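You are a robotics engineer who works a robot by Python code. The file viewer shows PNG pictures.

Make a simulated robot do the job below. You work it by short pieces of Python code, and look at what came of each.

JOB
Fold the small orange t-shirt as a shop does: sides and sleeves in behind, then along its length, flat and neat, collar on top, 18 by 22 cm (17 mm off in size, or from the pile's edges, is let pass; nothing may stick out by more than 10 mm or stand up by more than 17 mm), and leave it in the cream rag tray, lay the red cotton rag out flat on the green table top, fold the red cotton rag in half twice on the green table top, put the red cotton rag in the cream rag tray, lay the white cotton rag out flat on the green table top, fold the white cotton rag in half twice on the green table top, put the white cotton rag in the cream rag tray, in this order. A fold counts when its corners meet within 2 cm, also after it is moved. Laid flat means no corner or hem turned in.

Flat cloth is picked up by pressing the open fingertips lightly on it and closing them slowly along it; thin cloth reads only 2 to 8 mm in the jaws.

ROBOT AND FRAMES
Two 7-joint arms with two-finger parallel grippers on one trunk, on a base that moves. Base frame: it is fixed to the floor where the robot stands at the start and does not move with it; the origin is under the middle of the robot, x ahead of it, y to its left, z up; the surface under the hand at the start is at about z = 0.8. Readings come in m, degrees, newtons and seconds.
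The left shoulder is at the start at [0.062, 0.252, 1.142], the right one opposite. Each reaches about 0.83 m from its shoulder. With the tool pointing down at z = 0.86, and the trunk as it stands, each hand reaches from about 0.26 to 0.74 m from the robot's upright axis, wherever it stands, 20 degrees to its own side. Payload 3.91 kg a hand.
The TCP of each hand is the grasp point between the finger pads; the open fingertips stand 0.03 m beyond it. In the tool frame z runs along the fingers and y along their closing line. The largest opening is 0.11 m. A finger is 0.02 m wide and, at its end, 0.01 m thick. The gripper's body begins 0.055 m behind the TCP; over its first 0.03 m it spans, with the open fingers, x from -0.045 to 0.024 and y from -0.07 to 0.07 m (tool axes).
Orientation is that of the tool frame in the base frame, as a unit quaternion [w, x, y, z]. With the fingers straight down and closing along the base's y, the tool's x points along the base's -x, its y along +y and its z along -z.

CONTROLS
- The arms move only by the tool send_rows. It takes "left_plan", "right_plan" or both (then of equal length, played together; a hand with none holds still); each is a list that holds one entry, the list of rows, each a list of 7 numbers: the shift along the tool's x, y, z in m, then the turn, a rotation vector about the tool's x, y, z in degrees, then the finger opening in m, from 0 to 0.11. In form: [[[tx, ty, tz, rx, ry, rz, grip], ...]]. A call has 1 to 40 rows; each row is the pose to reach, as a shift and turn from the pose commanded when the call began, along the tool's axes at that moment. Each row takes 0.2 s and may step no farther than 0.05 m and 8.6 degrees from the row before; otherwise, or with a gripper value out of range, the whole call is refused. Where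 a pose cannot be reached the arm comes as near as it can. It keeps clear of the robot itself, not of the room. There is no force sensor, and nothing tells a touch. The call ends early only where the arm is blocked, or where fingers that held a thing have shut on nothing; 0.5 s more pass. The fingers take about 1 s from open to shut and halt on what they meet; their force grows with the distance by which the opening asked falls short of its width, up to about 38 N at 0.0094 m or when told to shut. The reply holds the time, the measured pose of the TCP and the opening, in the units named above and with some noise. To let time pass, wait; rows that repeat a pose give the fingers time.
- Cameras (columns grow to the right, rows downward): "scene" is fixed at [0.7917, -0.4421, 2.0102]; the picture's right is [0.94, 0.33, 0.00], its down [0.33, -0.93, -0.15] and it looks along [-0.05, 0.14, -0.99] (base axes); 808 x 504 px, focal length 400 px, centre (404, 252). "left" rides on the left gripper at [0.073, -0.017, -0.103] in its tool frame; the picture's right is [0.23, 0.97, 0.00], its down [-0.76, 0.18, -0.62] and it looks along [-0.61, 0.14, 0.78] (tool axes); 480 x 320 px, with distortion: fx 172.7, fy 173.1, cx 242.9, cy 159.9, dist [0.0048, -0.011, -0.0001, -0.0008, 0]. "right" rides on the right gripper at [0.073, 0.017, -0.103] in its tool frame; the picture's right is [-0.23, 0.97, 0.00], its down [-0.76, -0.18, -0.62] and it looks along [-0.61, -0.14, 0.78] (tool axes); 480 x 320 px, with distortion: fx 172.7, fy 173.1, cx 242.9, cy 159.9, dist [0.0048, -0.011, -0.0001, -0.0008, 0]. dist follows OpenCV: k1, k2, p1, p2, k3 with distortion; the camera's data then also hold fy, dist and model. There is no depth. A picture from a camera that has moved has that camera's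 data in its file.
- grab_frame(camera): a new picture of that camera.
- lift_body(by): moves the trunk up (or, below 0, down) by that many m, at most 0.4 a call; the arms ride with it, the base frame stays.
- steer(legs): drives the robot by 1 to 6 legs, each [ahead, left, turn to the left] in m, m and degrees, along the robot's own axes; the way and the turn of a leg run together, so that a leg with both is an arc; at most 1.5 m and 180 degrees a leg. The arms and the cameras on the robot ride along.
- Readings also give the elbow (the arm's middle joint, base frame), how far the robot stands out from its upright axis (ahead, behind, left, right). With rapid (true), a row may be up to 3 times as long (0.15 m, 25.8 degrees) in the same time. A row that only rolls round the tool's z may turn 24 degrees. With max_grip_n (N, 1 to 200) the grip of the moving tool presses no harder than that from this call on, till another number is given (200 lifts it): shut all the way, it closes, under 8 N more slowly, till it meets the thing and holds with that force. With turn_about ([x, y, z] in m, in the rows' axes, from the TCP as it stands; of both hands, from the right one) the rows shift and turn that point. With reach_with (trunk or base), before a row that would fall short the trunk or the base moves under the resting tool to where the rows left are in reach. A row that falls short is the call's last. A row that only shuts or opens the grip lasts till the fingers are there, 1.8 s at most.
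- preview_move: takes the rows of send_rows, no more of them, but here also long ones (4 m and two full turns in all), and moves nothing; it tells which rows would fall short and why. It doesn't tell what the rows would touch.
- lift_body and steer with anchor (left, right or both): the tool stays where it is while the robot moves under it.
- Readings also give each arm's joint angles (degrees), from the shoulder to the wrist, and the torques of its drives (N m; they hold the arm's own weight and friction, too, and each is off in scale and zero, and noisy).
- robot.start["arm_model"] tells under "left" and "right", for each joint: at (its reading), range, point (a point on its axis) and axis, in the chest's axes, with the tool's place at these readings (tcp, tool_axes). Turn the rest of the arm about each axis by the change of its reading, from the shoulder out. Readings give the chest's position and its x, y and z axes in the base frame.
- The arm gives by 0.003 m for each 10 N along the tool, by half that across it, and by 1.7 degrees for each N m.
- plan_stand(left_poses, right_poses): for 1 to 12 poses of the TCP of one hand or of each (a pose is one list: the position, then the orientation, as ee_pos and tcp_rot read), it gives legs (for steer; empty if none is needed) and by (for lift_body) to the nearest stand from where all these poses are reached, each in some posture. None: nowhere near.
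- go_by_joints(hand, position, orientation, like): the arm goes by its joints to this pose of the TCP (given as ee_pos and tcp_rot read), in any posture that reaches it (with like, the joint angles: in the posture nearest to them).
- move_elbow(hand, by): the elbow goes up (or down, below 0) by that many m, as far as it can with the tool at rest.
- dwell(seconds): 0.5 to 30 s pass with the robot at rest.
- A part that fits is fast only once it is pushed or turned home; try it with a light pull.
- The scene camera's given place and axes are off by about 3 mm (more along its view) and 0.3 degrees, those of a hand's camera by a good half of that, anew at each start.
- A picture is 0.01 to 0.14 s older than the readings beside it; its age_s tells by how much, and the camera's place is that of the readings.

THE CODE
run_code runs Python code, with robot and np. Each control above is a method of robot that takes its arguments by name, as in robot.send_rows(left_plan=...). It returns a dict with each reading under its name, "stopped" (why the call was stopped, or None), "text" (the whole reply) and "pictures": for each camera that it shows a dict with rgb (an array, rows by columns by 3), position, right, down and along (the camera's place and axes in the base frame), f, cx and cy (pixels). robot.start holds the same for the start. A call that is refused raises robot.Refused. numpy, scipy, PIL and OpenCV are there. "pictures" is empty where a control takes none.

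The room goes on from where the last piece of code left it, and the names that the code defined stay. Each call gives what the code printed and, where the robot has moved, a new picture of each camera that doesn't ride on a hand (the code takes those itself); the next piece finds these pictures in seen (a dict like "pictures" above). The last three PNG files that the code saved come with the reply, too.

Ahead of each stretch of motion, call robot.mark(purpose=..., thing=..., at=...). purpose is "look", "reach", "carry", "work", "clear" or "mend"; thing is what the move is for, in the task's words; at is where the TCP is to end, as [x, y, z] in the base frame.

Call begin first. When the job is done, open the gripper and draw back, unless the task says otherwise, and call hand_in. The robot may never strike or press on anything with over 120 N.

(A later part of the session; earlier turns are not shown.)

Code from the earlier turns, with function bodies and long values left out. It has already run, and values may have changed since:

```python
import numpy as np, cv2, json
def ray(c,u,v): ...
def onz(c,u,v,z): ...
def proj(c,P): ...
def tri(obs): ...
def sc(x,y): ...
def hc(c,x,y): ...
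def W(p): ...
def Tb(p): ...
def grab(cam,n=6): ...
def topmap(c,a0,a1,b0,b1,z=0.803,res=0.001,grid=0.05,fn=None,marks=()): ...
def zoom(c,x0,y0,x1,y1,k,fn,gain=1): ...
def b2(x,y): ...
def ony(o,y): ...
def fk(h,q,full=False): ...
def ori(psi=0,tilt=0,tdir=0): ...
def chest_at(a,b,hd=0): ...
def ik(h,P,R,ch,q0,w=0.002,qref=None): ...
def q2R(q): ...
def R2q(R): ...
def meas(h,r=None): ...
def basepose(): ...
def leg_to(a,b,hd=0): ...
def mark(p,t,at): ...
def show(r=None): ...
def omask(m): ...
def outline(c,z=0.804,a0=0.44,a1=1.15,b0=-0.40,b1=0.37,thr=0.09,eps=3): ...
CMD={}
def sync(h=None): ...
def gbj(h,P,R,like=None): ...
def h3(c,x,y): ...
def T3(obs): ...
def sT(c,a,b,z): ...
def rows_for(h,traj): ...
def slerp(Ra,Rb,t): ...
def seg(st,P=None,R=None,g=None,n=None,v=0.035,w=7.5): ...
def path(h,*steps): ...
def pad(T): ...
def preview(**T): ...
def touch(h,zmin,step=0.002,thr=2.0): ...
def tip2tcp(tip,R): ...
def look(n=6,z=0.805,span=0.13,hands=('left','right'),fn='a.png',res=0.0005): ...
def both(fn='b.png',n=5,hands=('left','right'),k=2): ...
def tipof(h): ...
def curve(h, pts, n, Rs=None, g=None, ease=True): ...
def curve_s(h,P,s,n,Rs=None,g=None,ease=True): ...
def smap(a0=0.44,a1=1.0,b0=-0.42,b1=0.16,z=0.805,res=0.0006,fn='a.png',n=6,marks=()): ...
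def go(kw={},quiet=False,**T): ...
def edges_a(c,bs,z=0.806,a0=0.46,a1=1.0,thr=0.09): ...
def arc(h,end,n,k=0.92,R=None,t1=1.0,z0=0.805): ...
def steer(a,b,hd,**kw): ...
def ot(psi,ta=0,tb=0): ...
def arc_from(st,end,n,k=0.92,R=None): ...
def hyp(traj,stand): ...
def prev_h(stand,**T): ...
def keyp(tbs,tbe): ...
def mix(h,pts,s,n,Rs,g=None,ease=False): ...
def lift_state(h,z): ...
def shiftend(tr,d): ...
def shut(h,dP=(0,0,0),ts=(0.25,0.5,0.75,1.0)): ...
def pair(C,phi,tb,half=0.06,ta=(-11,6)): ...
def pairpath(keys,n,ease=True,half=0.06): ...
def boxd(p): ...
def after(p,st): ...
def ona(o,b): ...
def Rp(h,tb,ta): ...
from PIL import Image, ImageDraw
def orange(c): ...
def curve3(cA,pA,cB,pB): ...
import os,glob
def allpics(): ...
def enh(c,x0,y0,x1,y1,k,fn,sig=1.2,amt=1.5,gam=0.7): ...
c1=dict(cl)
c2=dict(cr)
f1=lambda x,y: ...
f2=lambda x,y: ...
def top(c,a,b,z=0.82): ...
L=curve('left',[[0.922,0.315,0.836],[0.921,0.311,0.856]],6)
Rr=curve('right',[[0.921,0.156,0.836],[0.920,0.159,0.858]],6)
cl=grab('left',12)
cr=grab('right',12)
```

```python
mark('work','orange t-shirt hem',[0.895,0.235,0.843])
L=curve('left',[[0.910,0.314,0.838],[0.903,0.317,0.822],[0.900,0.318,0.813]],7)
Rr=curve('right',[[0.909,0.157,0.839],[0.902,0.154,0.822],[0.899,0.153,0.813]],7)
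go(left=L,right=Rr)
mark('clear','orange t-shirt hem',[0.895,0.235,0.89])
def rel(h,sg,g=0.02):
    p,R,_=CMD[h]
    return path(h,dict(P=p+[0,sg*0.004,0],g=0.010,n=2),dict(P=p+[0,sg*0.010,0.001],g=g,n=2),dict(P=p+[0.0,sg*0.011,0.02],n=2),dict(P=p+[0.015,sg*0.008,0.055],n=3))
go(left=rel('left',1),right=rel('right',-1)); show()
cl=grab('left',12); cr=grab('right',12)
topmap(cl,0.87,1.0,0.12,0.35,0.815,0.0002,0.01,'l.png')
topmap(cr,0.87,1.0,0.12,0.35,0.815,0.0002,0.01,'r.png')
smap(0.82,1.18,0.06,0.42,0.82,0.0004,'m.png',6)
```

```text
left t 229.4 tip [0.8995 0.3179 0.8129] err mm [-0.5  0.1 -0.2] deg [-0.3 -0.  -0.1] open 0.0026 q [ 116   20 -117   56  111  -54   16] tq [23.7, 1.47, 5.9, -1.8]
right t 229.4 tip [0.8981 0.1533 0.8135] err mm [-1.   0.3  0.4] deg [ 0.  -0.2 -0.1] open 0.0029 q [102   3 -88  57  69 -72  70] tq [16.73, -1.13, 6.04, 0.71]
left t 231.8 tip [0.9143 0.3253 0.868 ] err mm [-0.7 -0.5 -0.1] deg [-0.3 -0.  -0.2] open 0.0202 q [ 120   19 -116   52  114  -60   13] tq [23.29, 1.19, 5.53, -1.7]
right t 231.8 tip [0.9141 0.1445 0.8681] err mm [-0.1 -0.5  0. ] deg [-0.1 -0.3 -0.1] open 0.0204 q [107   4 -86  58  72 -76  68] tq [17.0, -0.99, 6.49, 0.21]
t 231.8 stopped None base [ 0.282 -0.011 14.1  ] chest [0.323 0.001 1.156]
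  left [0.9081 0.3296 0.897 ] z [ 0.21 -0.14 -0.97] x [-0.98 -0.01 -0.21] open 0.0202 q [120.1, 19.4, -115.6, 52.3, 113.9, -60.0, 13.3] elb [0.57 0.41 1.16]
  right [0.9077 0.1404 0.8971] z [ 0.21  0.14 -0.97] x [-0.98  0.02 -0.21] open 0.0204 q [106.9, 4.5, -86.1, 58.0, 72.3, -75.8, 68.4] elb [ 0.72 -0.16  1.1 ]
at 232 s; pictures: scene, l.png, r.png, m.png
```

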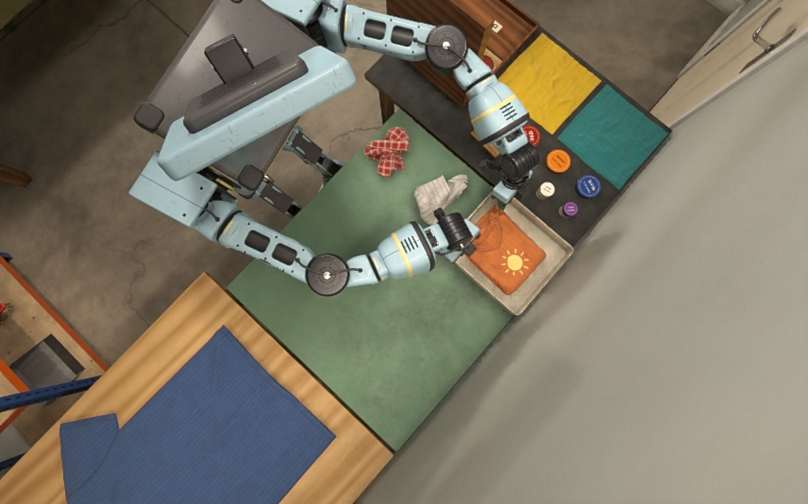

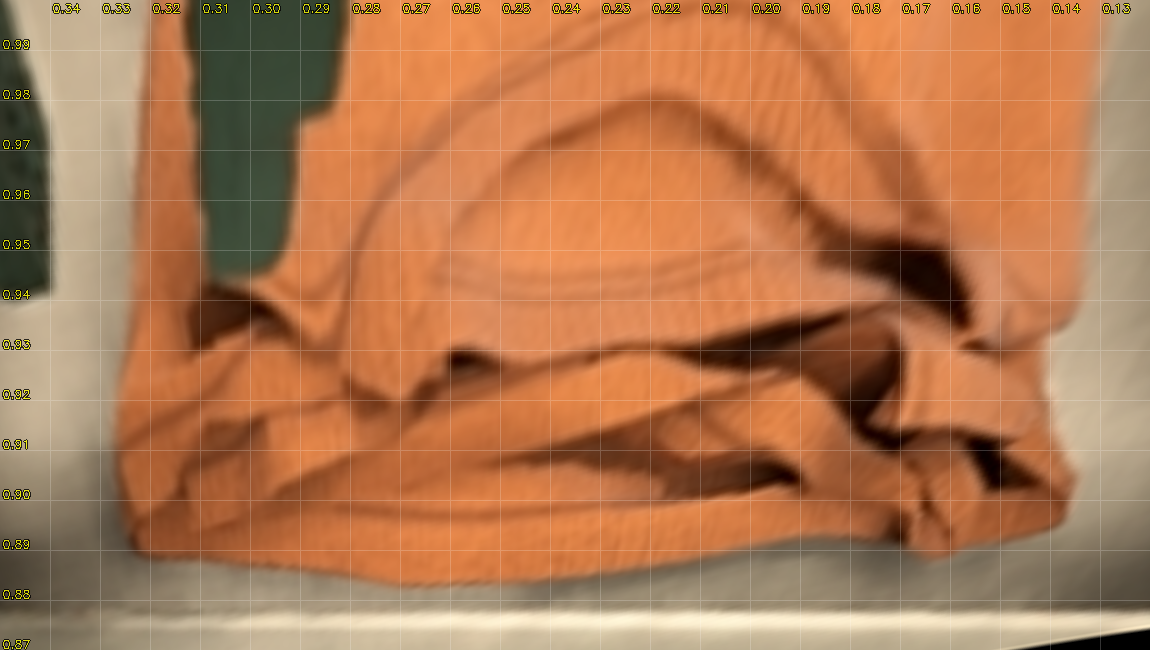

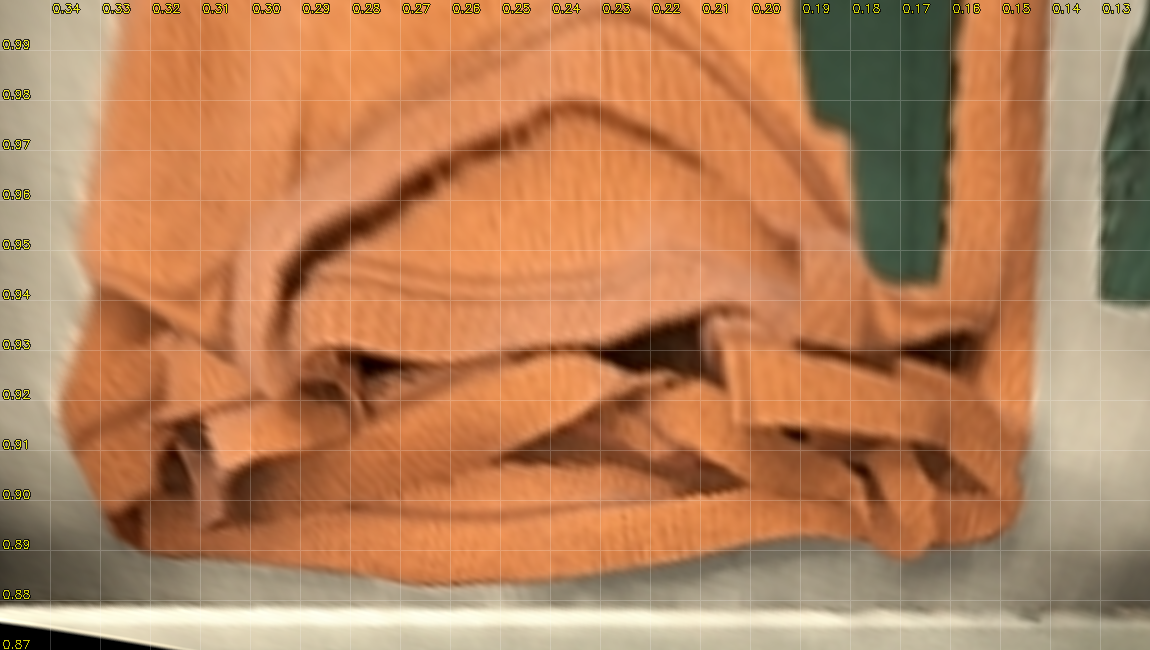

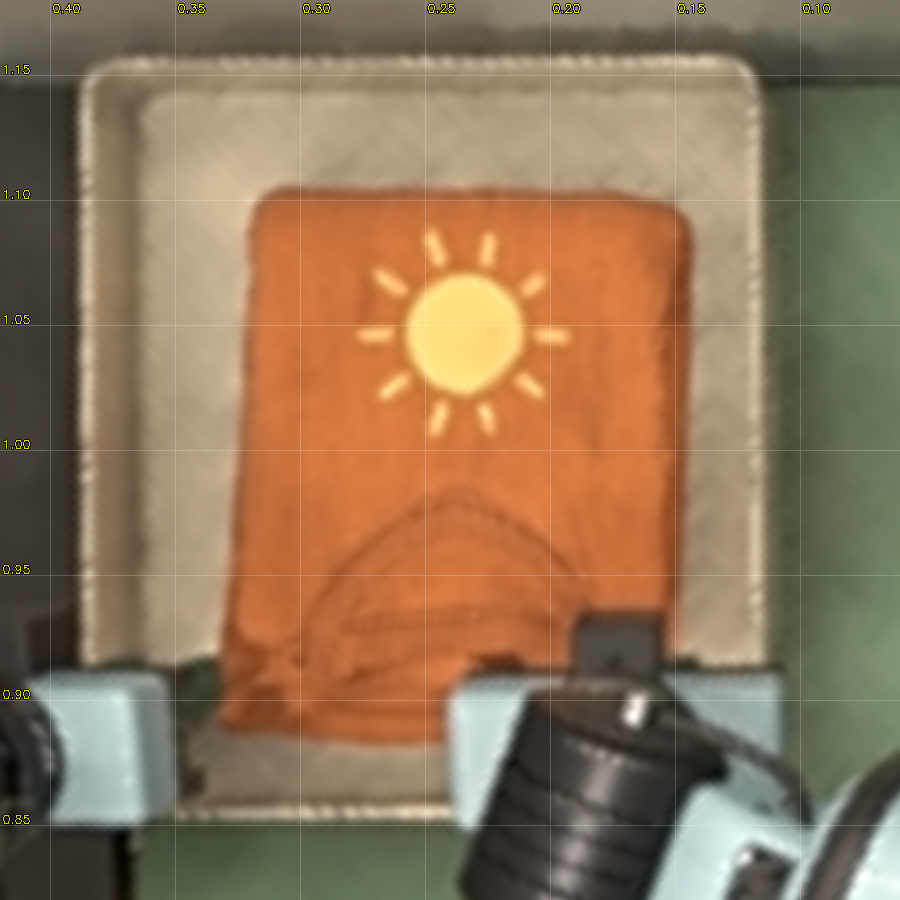

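```python
RLp=ot(0,22,-12); RRp=ot(0,22,12)
L=curve('left',[[0.94,0.312,0.862],[0.955,0.301,0.845],[0.957,0.300,0.828]],7,Rs=[RLp],g=0.0) if False else None
def tipseg(h,keys):
    # keys: list of (tip,R,g,n)
    steps=[dict(P=tip2tcp(np.array(t,float),R),R=R,g=g,n=n) for t,R,g,n in keys]
    return path(h,*steps)
L=tipseg('left',[([0.950,0.303,0.856],RLp,0.0,4),([0.957,0.300,0.838],RLp,0.0,2),([0.957,0.300,0.828],RLp,0.0,2)])
Rr=tipseg('right',[([0.950,0.170,0.856],RRp,0.0,4),([0.957,0.173,0.838],RRp,0.0,2),([0.957,0.173,0.828],RRp,0.0,2)])
L2=tipseg('left',[([0.987,0.300,0.826],RLp,0.0,4)]); R2=tipseg('right',[([0.987,0.173,0.826],RRp,0.0,4)])
preview(left=L+L2[-1:],right=Rr+R2[-1:])
```

```text
every row is in reach
at 232 s; pictures: scene
```

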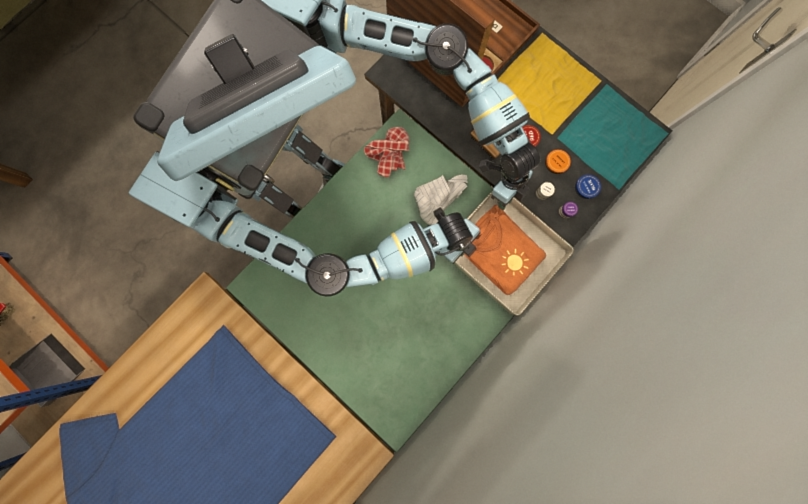

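```python
mark('reach','orange t-shirt',[0.946,0.236,0.856])
go(left=L,right=Rr); show()
both('h.png',6)
```

```text
left t 233.8 tip [0.9573 0.2993 0.8286] err mm [ 0.3 -0.7  0.6] deg [ 0.  -0.  -0.2] open 0.0 q [ 112   16 -111   46  112  -48   10] tq [24.41, 1.35, 5.12, -1.25]
right t 233.8 tip [0.9568 0.1731 0.8284] err mm [-0.1  0.   0.4] deg [0.1 0.2 0.2] open 0.0 q [102  -1 -87  46  63 -62  66] tq [17.05, -2.17, 5.36, 0.5]
t 233.8 stopped None base [ 0.282 -0.011 14.1  ] chest [0.324 0.001 1.156]
  left [0.9461 0.3054 0.8558] z [ 0.37 -0.2  -0.91] x [-0.93 -0.04 -0.37] open 0.0 q [112.3, 15.7, -111.1, 45.5, 111.5, -47.9, 10.1] elb [0.58 0.39 1.12]
  right [0.9457 0.1669 0.8556] z [ 0.37  0.21 -0.91] x [-0.93  0.04 -0.37] open 0.0 q [102.5, -1.3, -87.4, 46.4, 63.3, -62.4, 66.3] elb [ 0.71 -0.13  1.07]
at 234 s; pictures: scene, h.png
```

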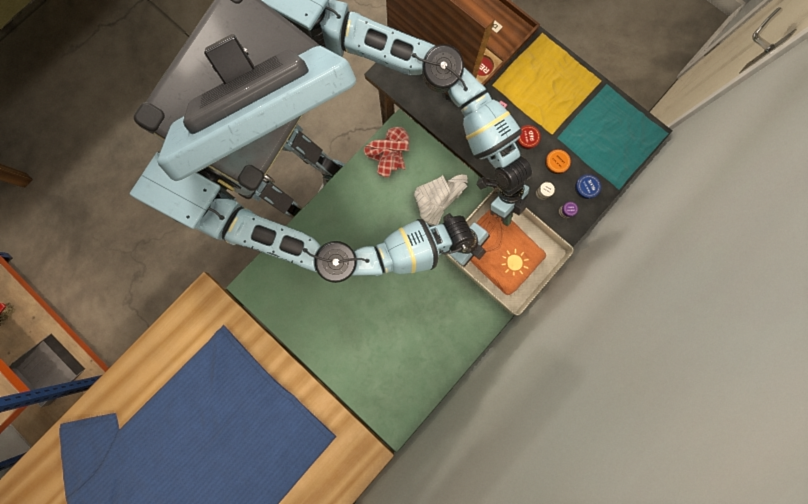

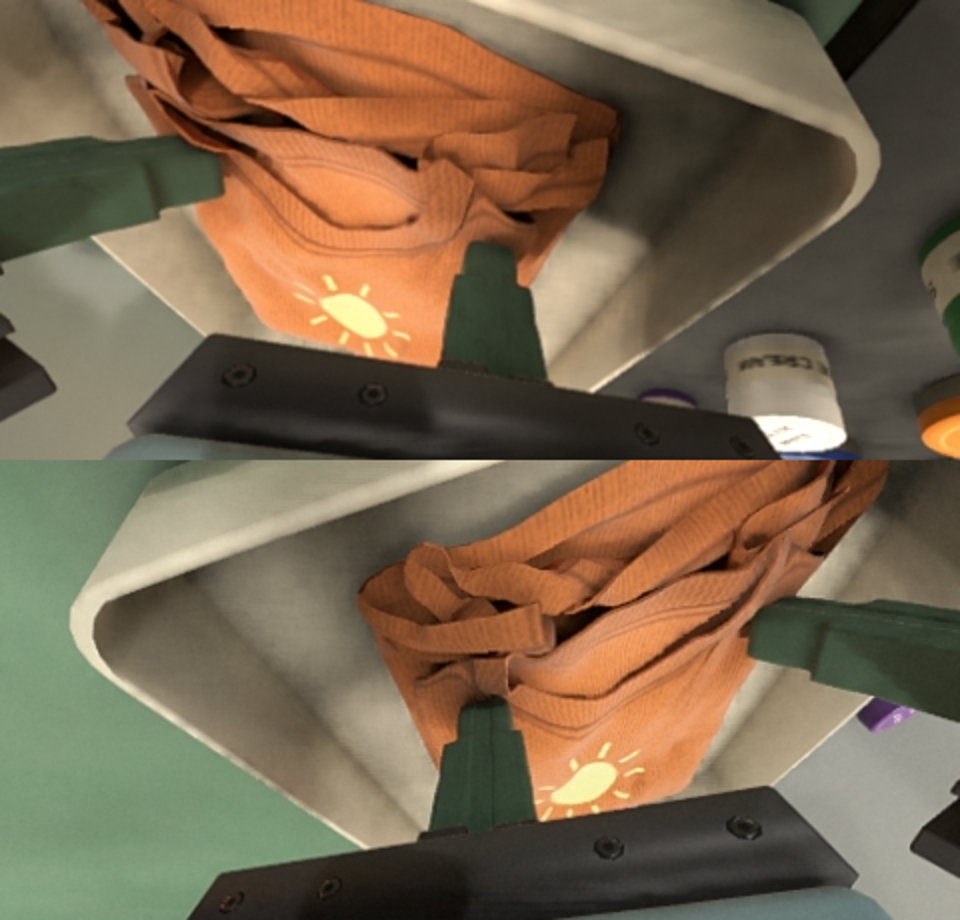

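```python
cl=grab('left',14); cr=grab('right',14)
enh(cl,150,0,320,130,7,'l.png',amt=0.7,gam=0.8); enh(cr,165,10,335,140,7,'r.png',amt=0.7,gam=0.8)
A=topmap(cl,0.87,0.97,0.12,0.35,0.82,0.0002,0.01,'l2.png'); B=topmap(cr,0.87,0.97,0.12,0.35,0.82,0.0002,0.01,'r2.png')
Image.fromarray(np.vstack([np.array(Image.open('l2.png')),np.array(Image.open('r2.png'))])).save('m.png')
enh(cl,150,0,320,130,7,'l.png',amt=0.7,gam=0.8); enh(cr,165,10,335,140,7,'r.png',amt=0.7,gam=0.8)
print(Tb(cl['position']),Tb(cr['position']))
```

```text
[0.8393 0.3068 0.9256] [0.8403 0.1652 0.9254]
at 234 s; pictures: m.png, l.png, r.png
```

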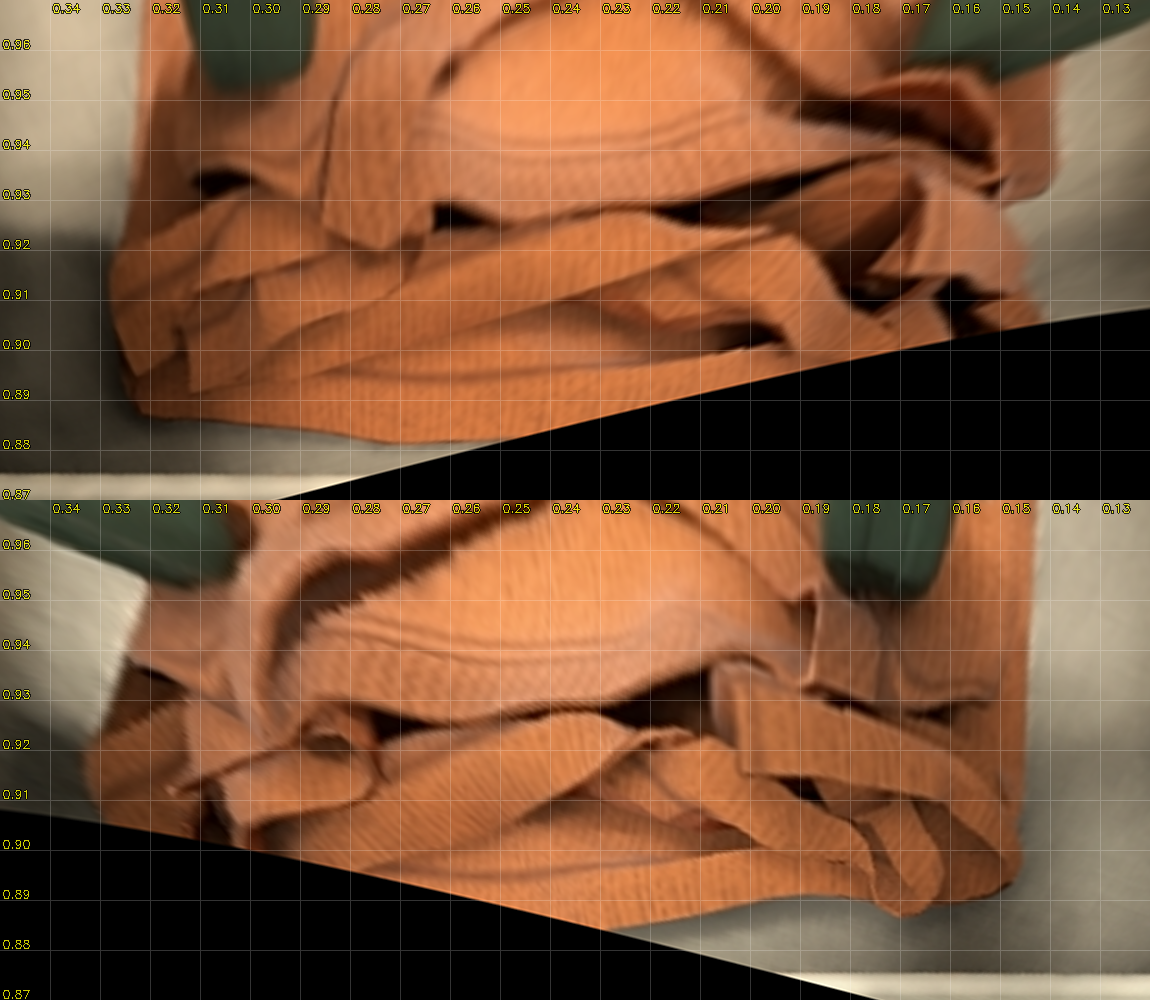

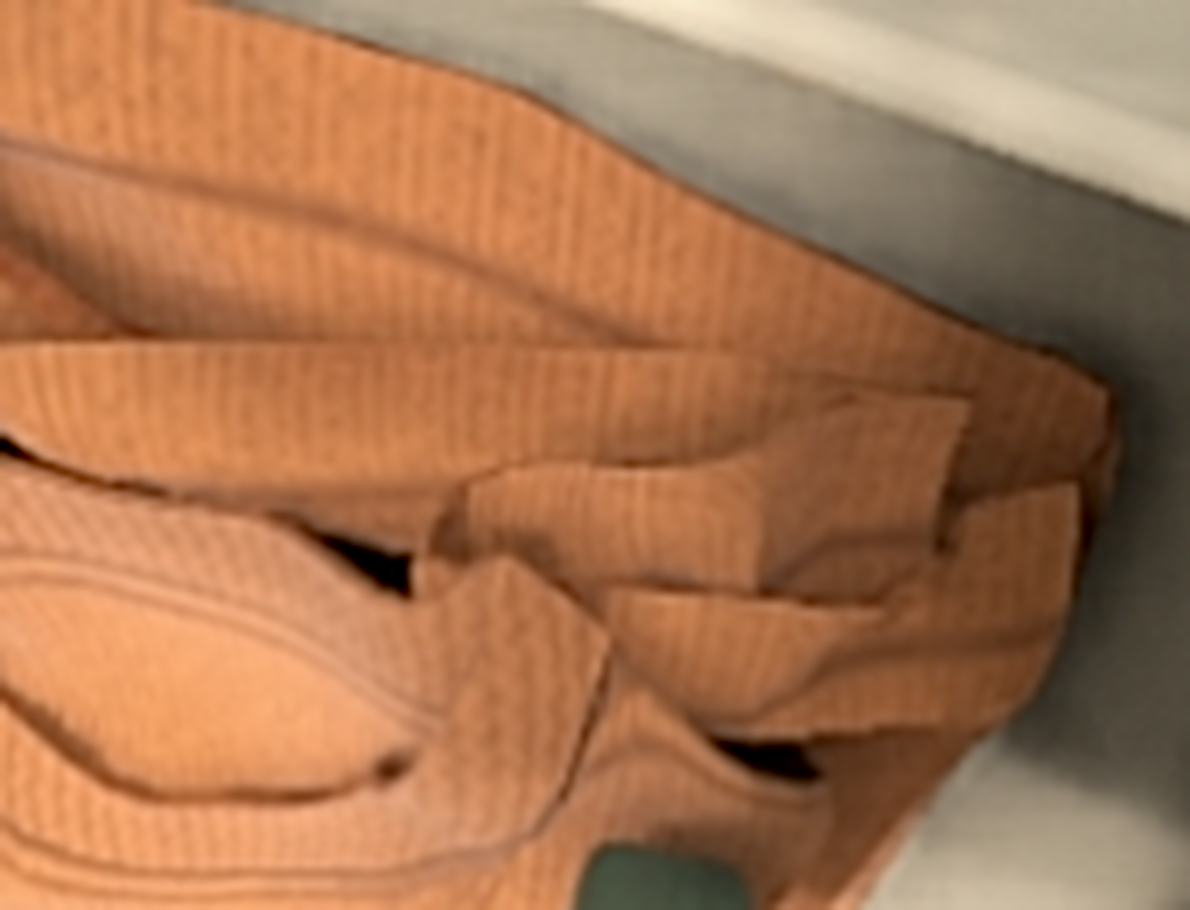

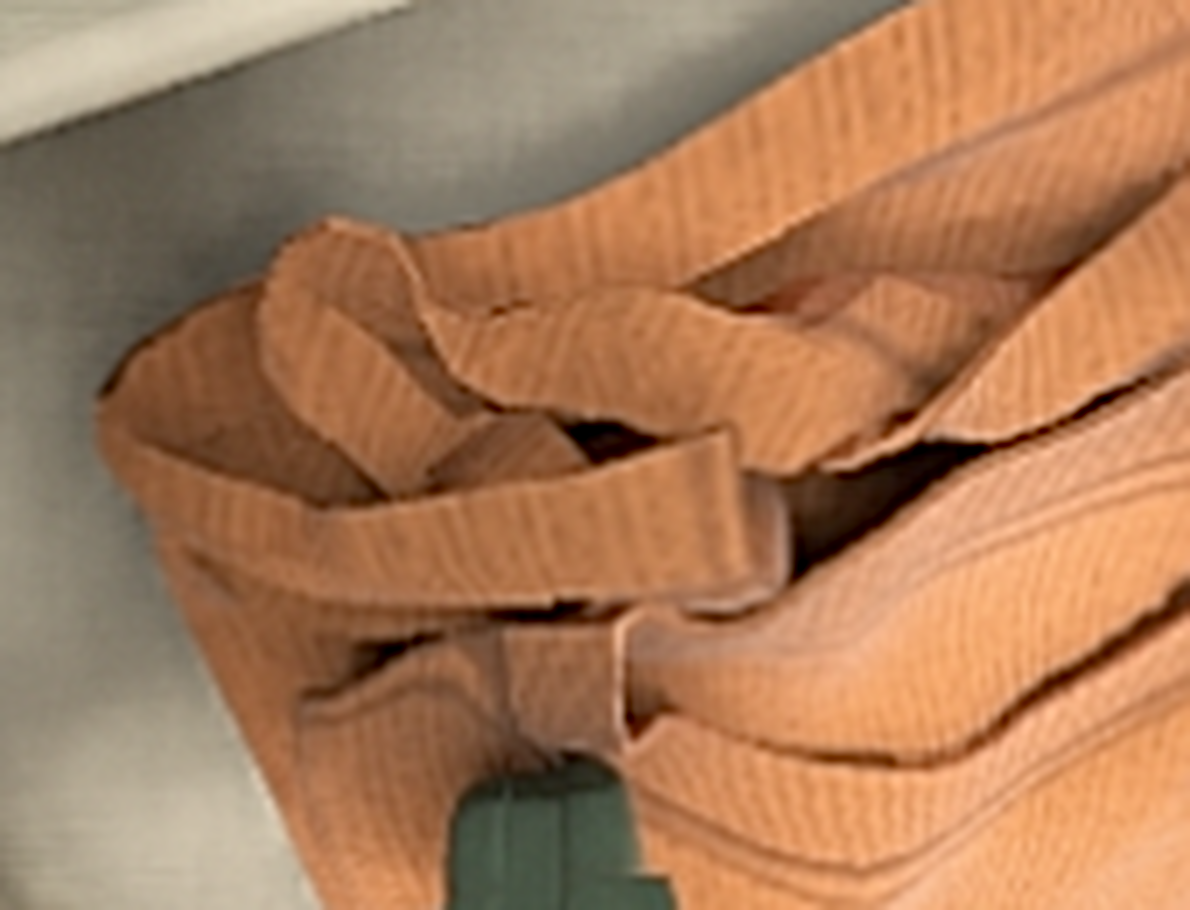

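```python
mark('work','orange t-shirt',[0.976,0.236,0.85])
L=tipseg('left',[([0.958,0.300,0.8225],RLp,0.0,2),([0.988,0.300,0.8225],RLp,0.0,5)])
Rr=tipseg('right',[([0.958,0.173,0.8225],RRp,0.0,2),([0.988,0.173,0.8225],RRp,0.0,5)])
go(left=L,right=Rr); show()
def pairmap(a0,a1,z=0.82,b0=0.12,b1=0.35,res=0.0002,fn='p.png',n=10):
    global cl,cr
    cl=grab('left',n); cr=grab('right',n)
    topmap(cl,a0,a1,b0,b1,z,res,0.01,'l2.png'); topmap(cr,a0,a1,b0,b1,z,res,0.01,'r2.png')
    Image.fromarray(np.vstack([np.array(Image.open('l2.png')),np.array(Image.open('r2.png'))])).save(fn)
    os.remove('l2.png'); os.remove('r2.png')
    print('cams',Tb(cl['position']),Tb(cr['position']))
pairmap(0.89,1.0)
smap(0.82,1.18,0.06,0.42,0.82,0.0004,'m.png',6)
```

```text
left t 235.8 tip [0.986  0.299  0.8221] err mm [-2.  -1.  -0.4] deg [-0.1  0.  -0.2] open 0.0 q [ 106    0 -102   11  115  -57   -9] tq [24.36, 0.91, 1.23, -0.81]
right t 235.8 tip [0.9877 0.1733 0.8234] err mm [-0.3  0.2  0.8] deg [ 0.2 -0.1  0.1] open 0.0 q [102  -9 -84  27  67 -58  53] tq [17.22, -1.83, 3.25, 0.8]
t 235.8 stopped None base [ 0.282 -0.011 14.1  ] chest [0.324 0.001 1.155]
  left [0.9748 0.3051 0.8493] z [ 0.37 -0.21 -0.91] x [-0.93 -0.04 -0.37] open 0.0 q [105.7, -0.1, -101.5, 10.6, 114.9, -57.2, -9.2] elb [0.61 0.3  1.08]
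  right [0.9765 0.1671 0.8505] z [ 0.37  0.21 -0.9 ] x [-0.93  0.04 -0.37] open 0.0 q [102.4, -9.1, -84.2, 26.6, 66.8, -58.4, 53.2] elb [ 0.69 -0.08  1.07]
cams [0.8681 0.3069 0.9195] [0.871  0.1653 0.9202]
at 236 s; pictures: scene, p.png, m.png
```

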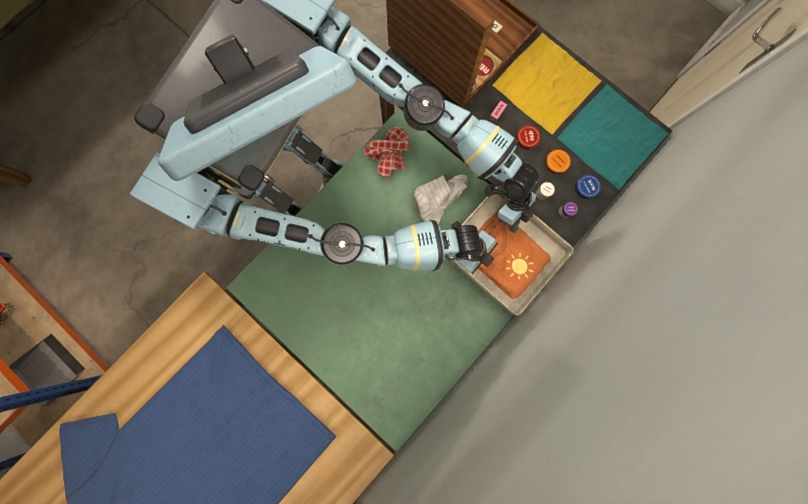

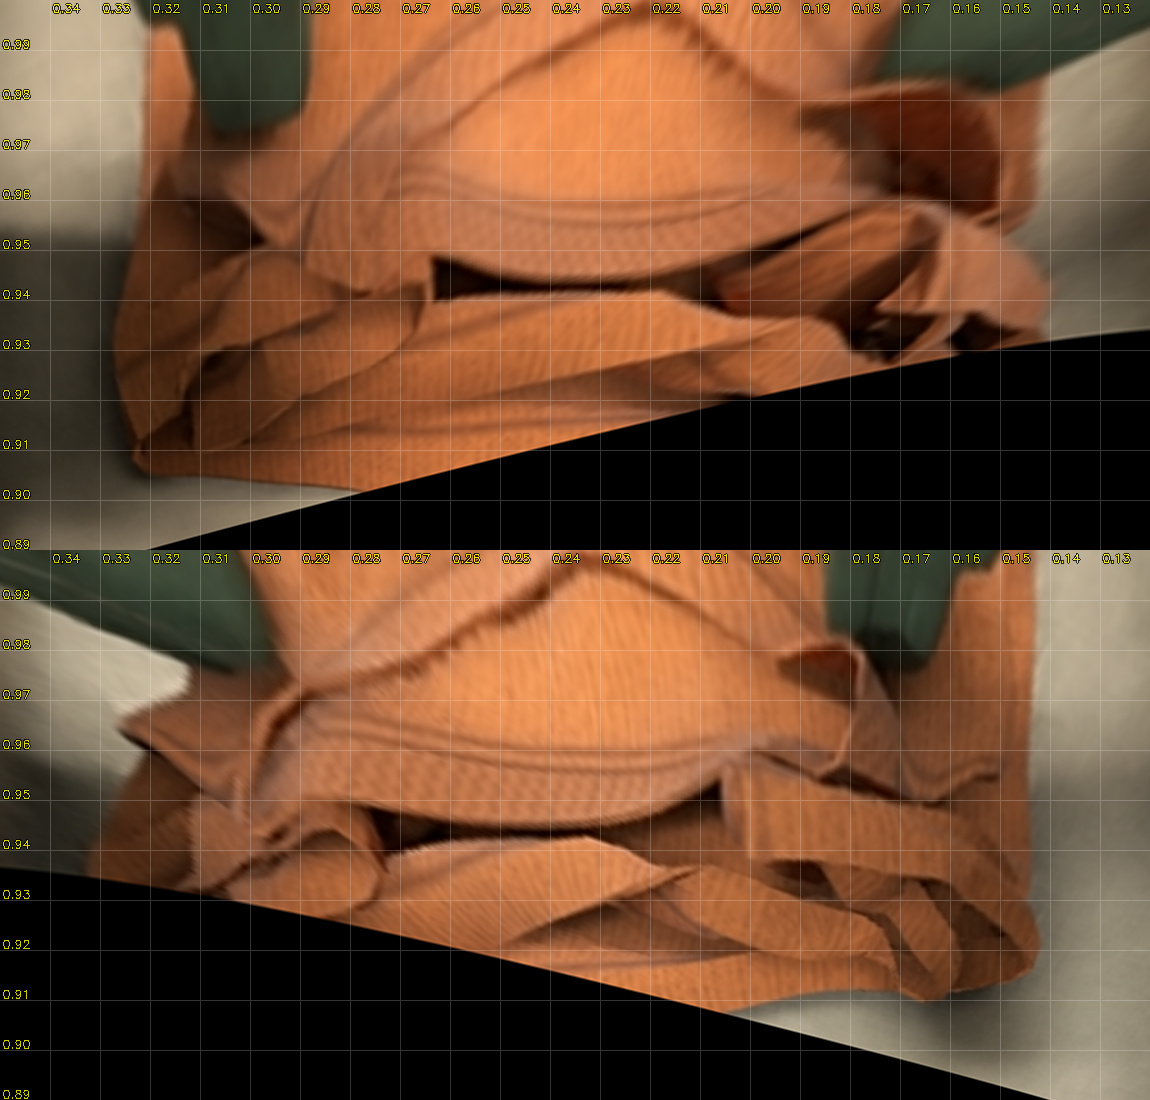

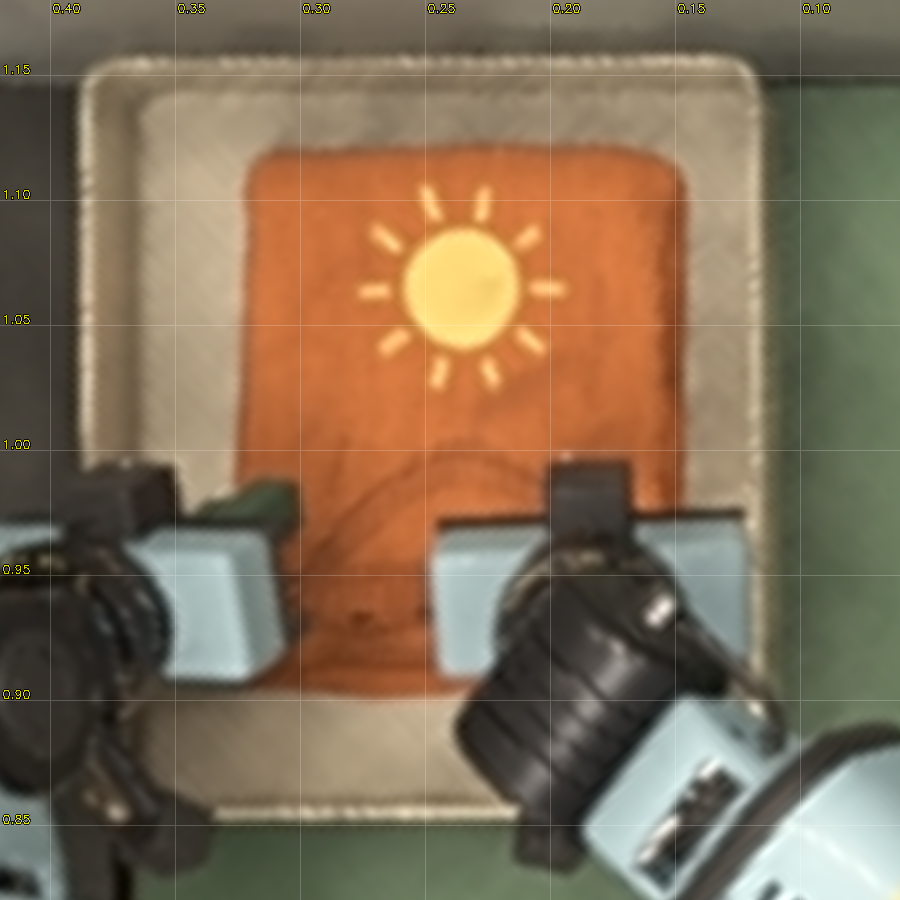

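```python
mark('work','orange t-shirt hem',[0.892,0.24,0.846])
def brushkeys(sg,b):
    R=lambda ta,tb: ot(0,ta,sg*tb)
    return [([0.984,b,0.838],R(22,12),0.0,2),([0.962,b,0.836],R(22,12),0.0,3),([0.956,b,0.827],R(22,12),0.0,2),
            ([0.936,b,0.822],R(18,11),0.0,3),([0.916,b,0.818],R(14,10),0.0,3),([0.898,b,0.817],R(12,10),0.0,3),
            ([0.897,b,0.835],R(12,10),0.0,2),([0.935,b-sg*0.003,0.866],R(16,10),0.0,3)]
L=tipseg('left',brushkeys(-1,0.303)); Rr=tipseg('right',brushkeys(1,0.178))
preview(left=L,right=Rr)
go(left=L,right=Rr); show()
pairmap(0.87,0.99)
smap(0.82,1.18,0.06,0.42,0.82,0.0004,'m.png',6)
```

```text
every row is in reach
left t 240.6 tip [0.9346 0.3055 0.8665] err mm [-0.3 -0.3  0.5] deg [-0.3  0.2  0. ] open 0.0 q [ 119   17 -115   50  115  -56   13] tq [23.26, 0.46, 5.72, -2.49]
right t 240.6 tip [0.9353 0.1751 0.8662] err mm [0.4 0.  0.2] deg [-0.   0.3  0.2] open 0.0 q [107  -2 -86  47  70 -71  65] tq [17.44, -1.07, 5.2, 0.64]
t 240.6 stopped None base [ 0.282 -0.011 14.1  ] chest [0.324 0.001 1.155]
  left [0.9264 0.3108 0.8949] z [ 0.27 -0.18 -0.95] x [-0.96 -0.03 -0.27] open 0.0 q [119.0, 17.2, -114.9, 50.0, 114.7, -55.9, 13.1] elb [0.58 0.4  1.15]
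  right [0.9272 0.1699 0.8946] z [ 0.27  0.17 -0.95] x [-0.96  0.02 -0.27] open 0.0 q [106.8, -1.8, -85.9, 47.4, 70.5, -71.1, 64.6] elb [ 0.71 -0.12  1.1 ]
cams [0.8278 0.3099 0.9758] [0.8298 0.1705 0.9754]
at 241 s; pictures: scene, p.png, m.png
```

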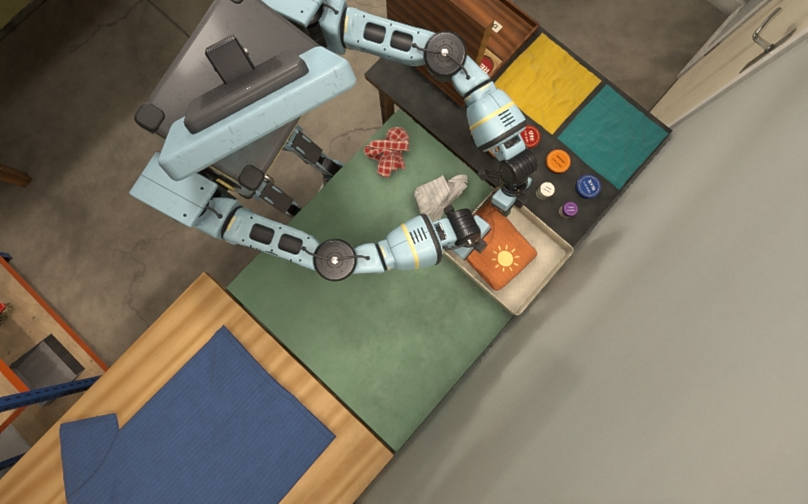

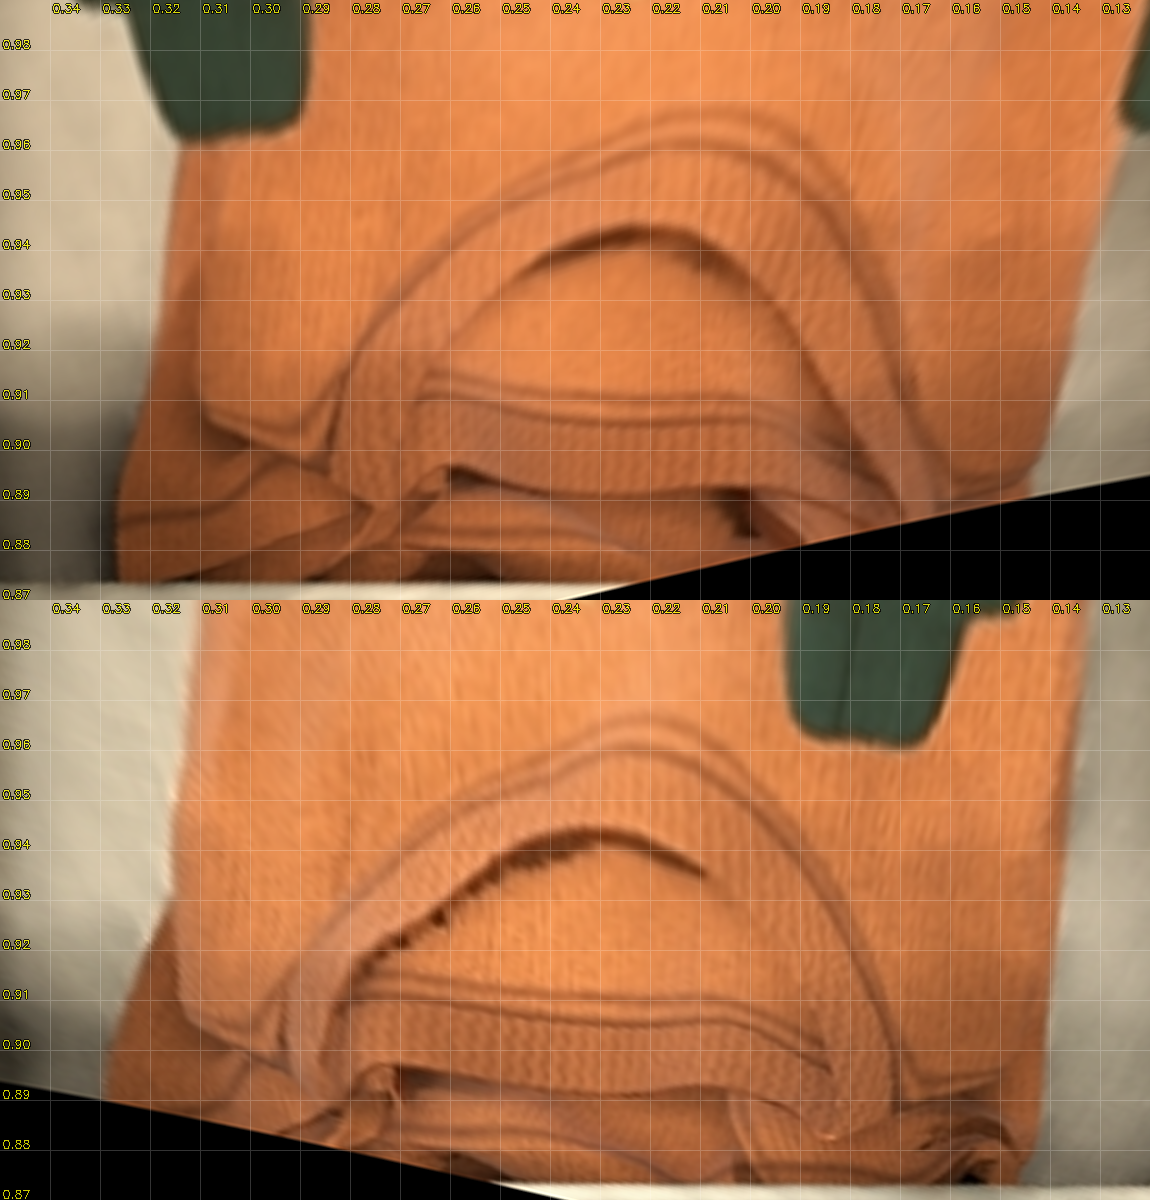

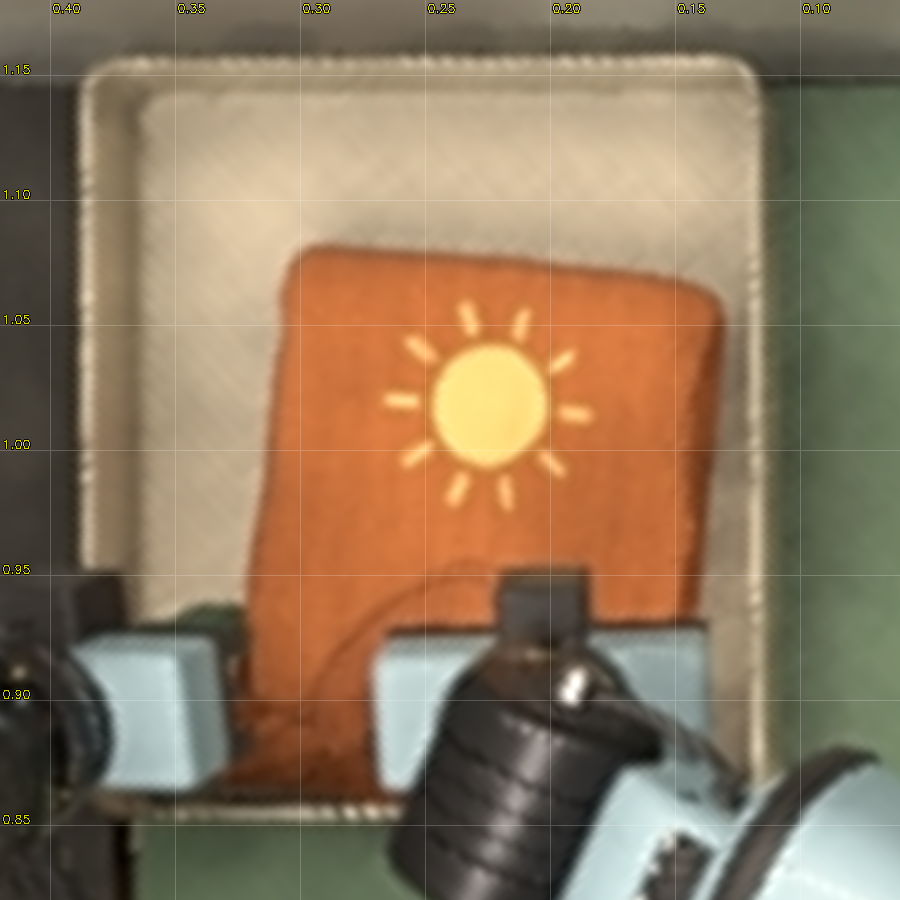

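```python
mark('mend','orange t-shirt',[0.96,0.236,0.848])
RLp=ot(0,20,-11); RRp=ot(0,20,11)
L=tipseg('left',[([0.934,0.296,0.840],RLp,0.0,2),([0.934,0.295,0.8185],RLp,0.0,3),([0.977,0.298,0.8185],RLp,0.0,6),([0.976,0.298,0.835],RLp,0.0,2),([0.958,0.302,0.868],RLp,0.0,3)])
Rr=tipseg('right',[([0.925,0.168,0.840],RRp,0.0,2),([0.924,0.167,0.8185],RRp,0.0,3),([0.977,0.1695,0.8185],RRp,0.0,6),([0.976,0.1695,0.835],RRp,0.0,2),([0.956,0.160,0.868],RRp,0.0,3)])
preview(left=L,right=Rr)
go(left=L,right=Rr); show()
pairmap(0.88,1.0)
smap(0.82,1.18,0.06,0.42,0.82,0.0004,'m.png',6)
```

```text
every row is in reach
left t 244.4 tip [0.958  0.302  0.8681] err mm [-0.1 -0.1  0.1] deg [ 0.3 -0.1 -0.1] open 0.0 q [ 118   15 -114   46  116  -52   10] tq [23.44, 0.57, 5.34, -2.41]
right t 244.4 tip [0.9564 0.1595 0.8681] err mm [ 0.3 -0.7  0. ] deg [ 0.3 -0.1 -0. ] open 0.0 q [107   2 -87  51  68 -67  66] tq [16.97, -1.57, 6.3, 0.07]
t 244.4 stopped None base [ 0.282 -0.011 14.1  ] chest [0.324 0.001 1.155]
  left [0.9477 0.3075 0.8958] z [ 0.34 -0.18 -0.92] x [-0.94 -0.03 -0.34] open 0.0 q [117.7, 15.0, -114.5, 45.5, 115.6, -52.5, 10.4] elb [0.59 0.39 1.14]
  right [0.9461 0.1537 0.8957] z [ 0.34  0.19 -0.92] x [-0.94  0.04 -0.34] open 0.0 q [106.7, 1.9, -87.2, 51.2, 67.7, -67.4, 66.5] elb [ 0.72 -0.14  1.09]
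cams [0.8431 0.3076 0.9694] [0.8432 0.1533 0.9689]
at 244 s; pictures: scene, p.png, m.png
```

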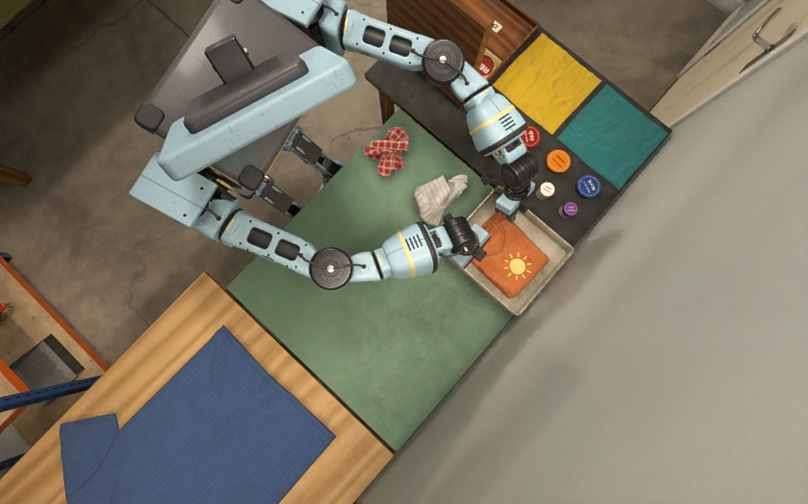

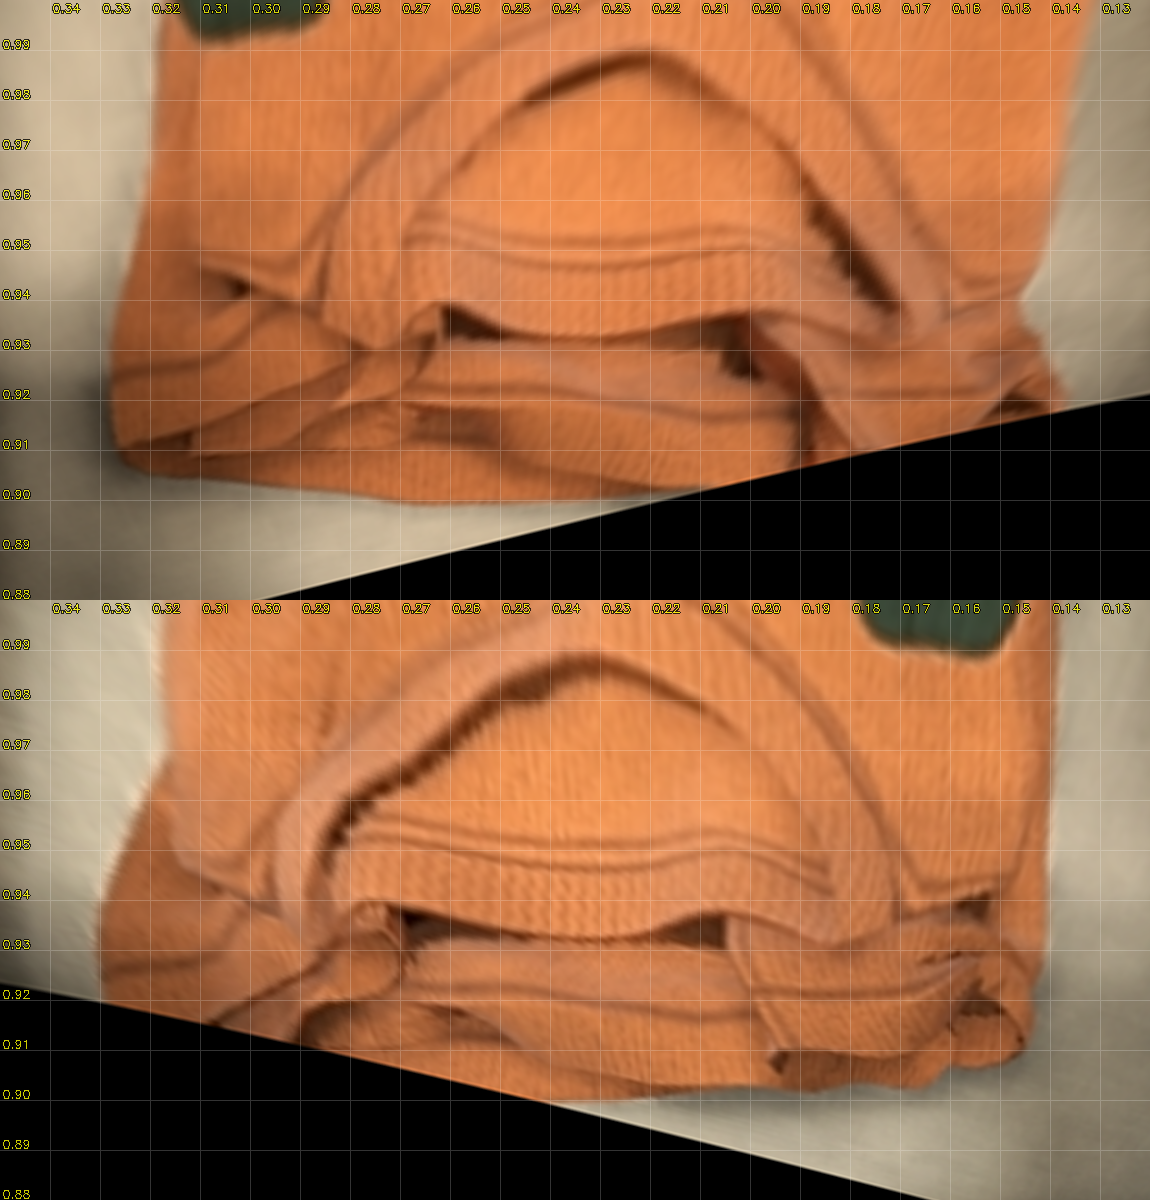

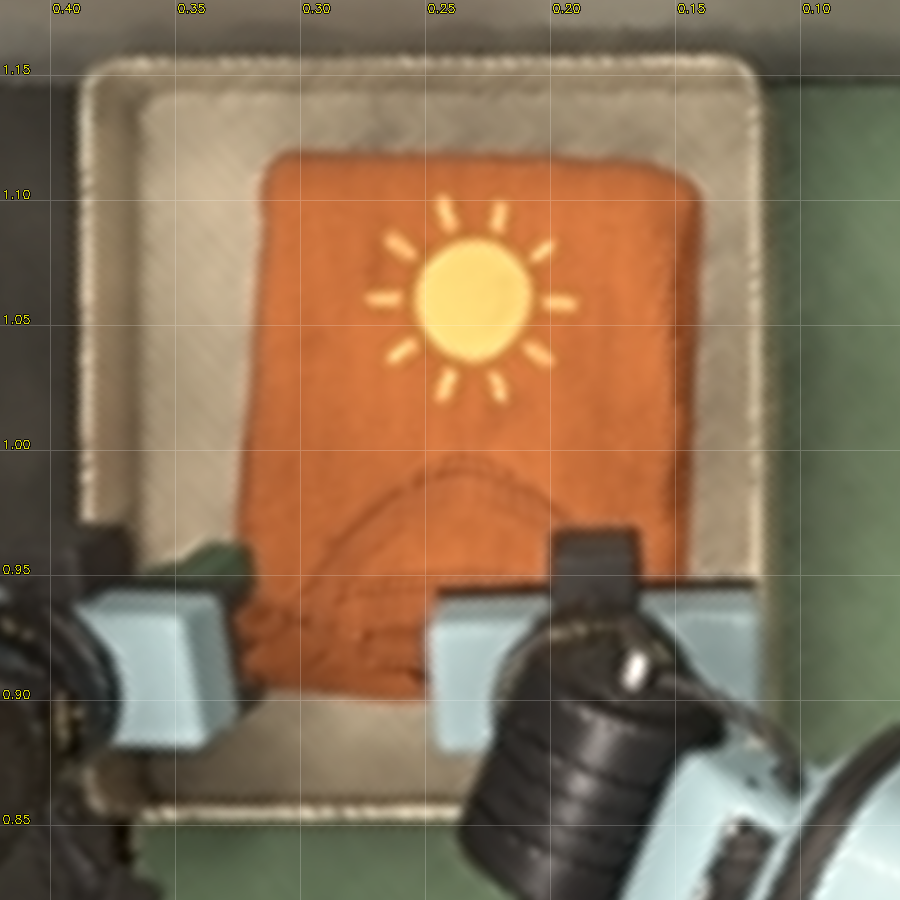

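```python
show()
RLs=ot(0,18,-7); RRs=ot(0,18,7)
L=tipseg('left',[([0.958,0.289,0.842],RLs,0.031,4),([0.958,0.287,0.821],RLs,0.031,3)])
Rr=tipseg('right',[([0.956,0.173,0.842],RRs,0.031,4),([0.956,0.175,0.821],RRs,0.031,3)])
preview(left=L,right=Rr)
```

```text
t 244.4 stopped None base [ 0.282 -0.011 14.1  ] chest [0.324 0.001 1.155]
  left [0.9477 0.3075 0.8958] z [ 0.34 -0.18 -0.92] x [-0.94 -0.03 -0.34] open 0.0 q [117.7, 15.0, -114.5, 45.5, 115.6, -52.5, 10.4] elb [0.59 0.39 1.14]
  right [0.9461 0.1537 0.8957] z [ 0.34  0.19 -0.92] x [-0.94  0.04 -0.34] open 0.0 q [106.7, 1.9, -87.2, 51.2, 67.7, -67.4, 66.5] elb [ 0.72 -0.14  1.09]
every row is in reach
at 244 s; pictures: scene
```

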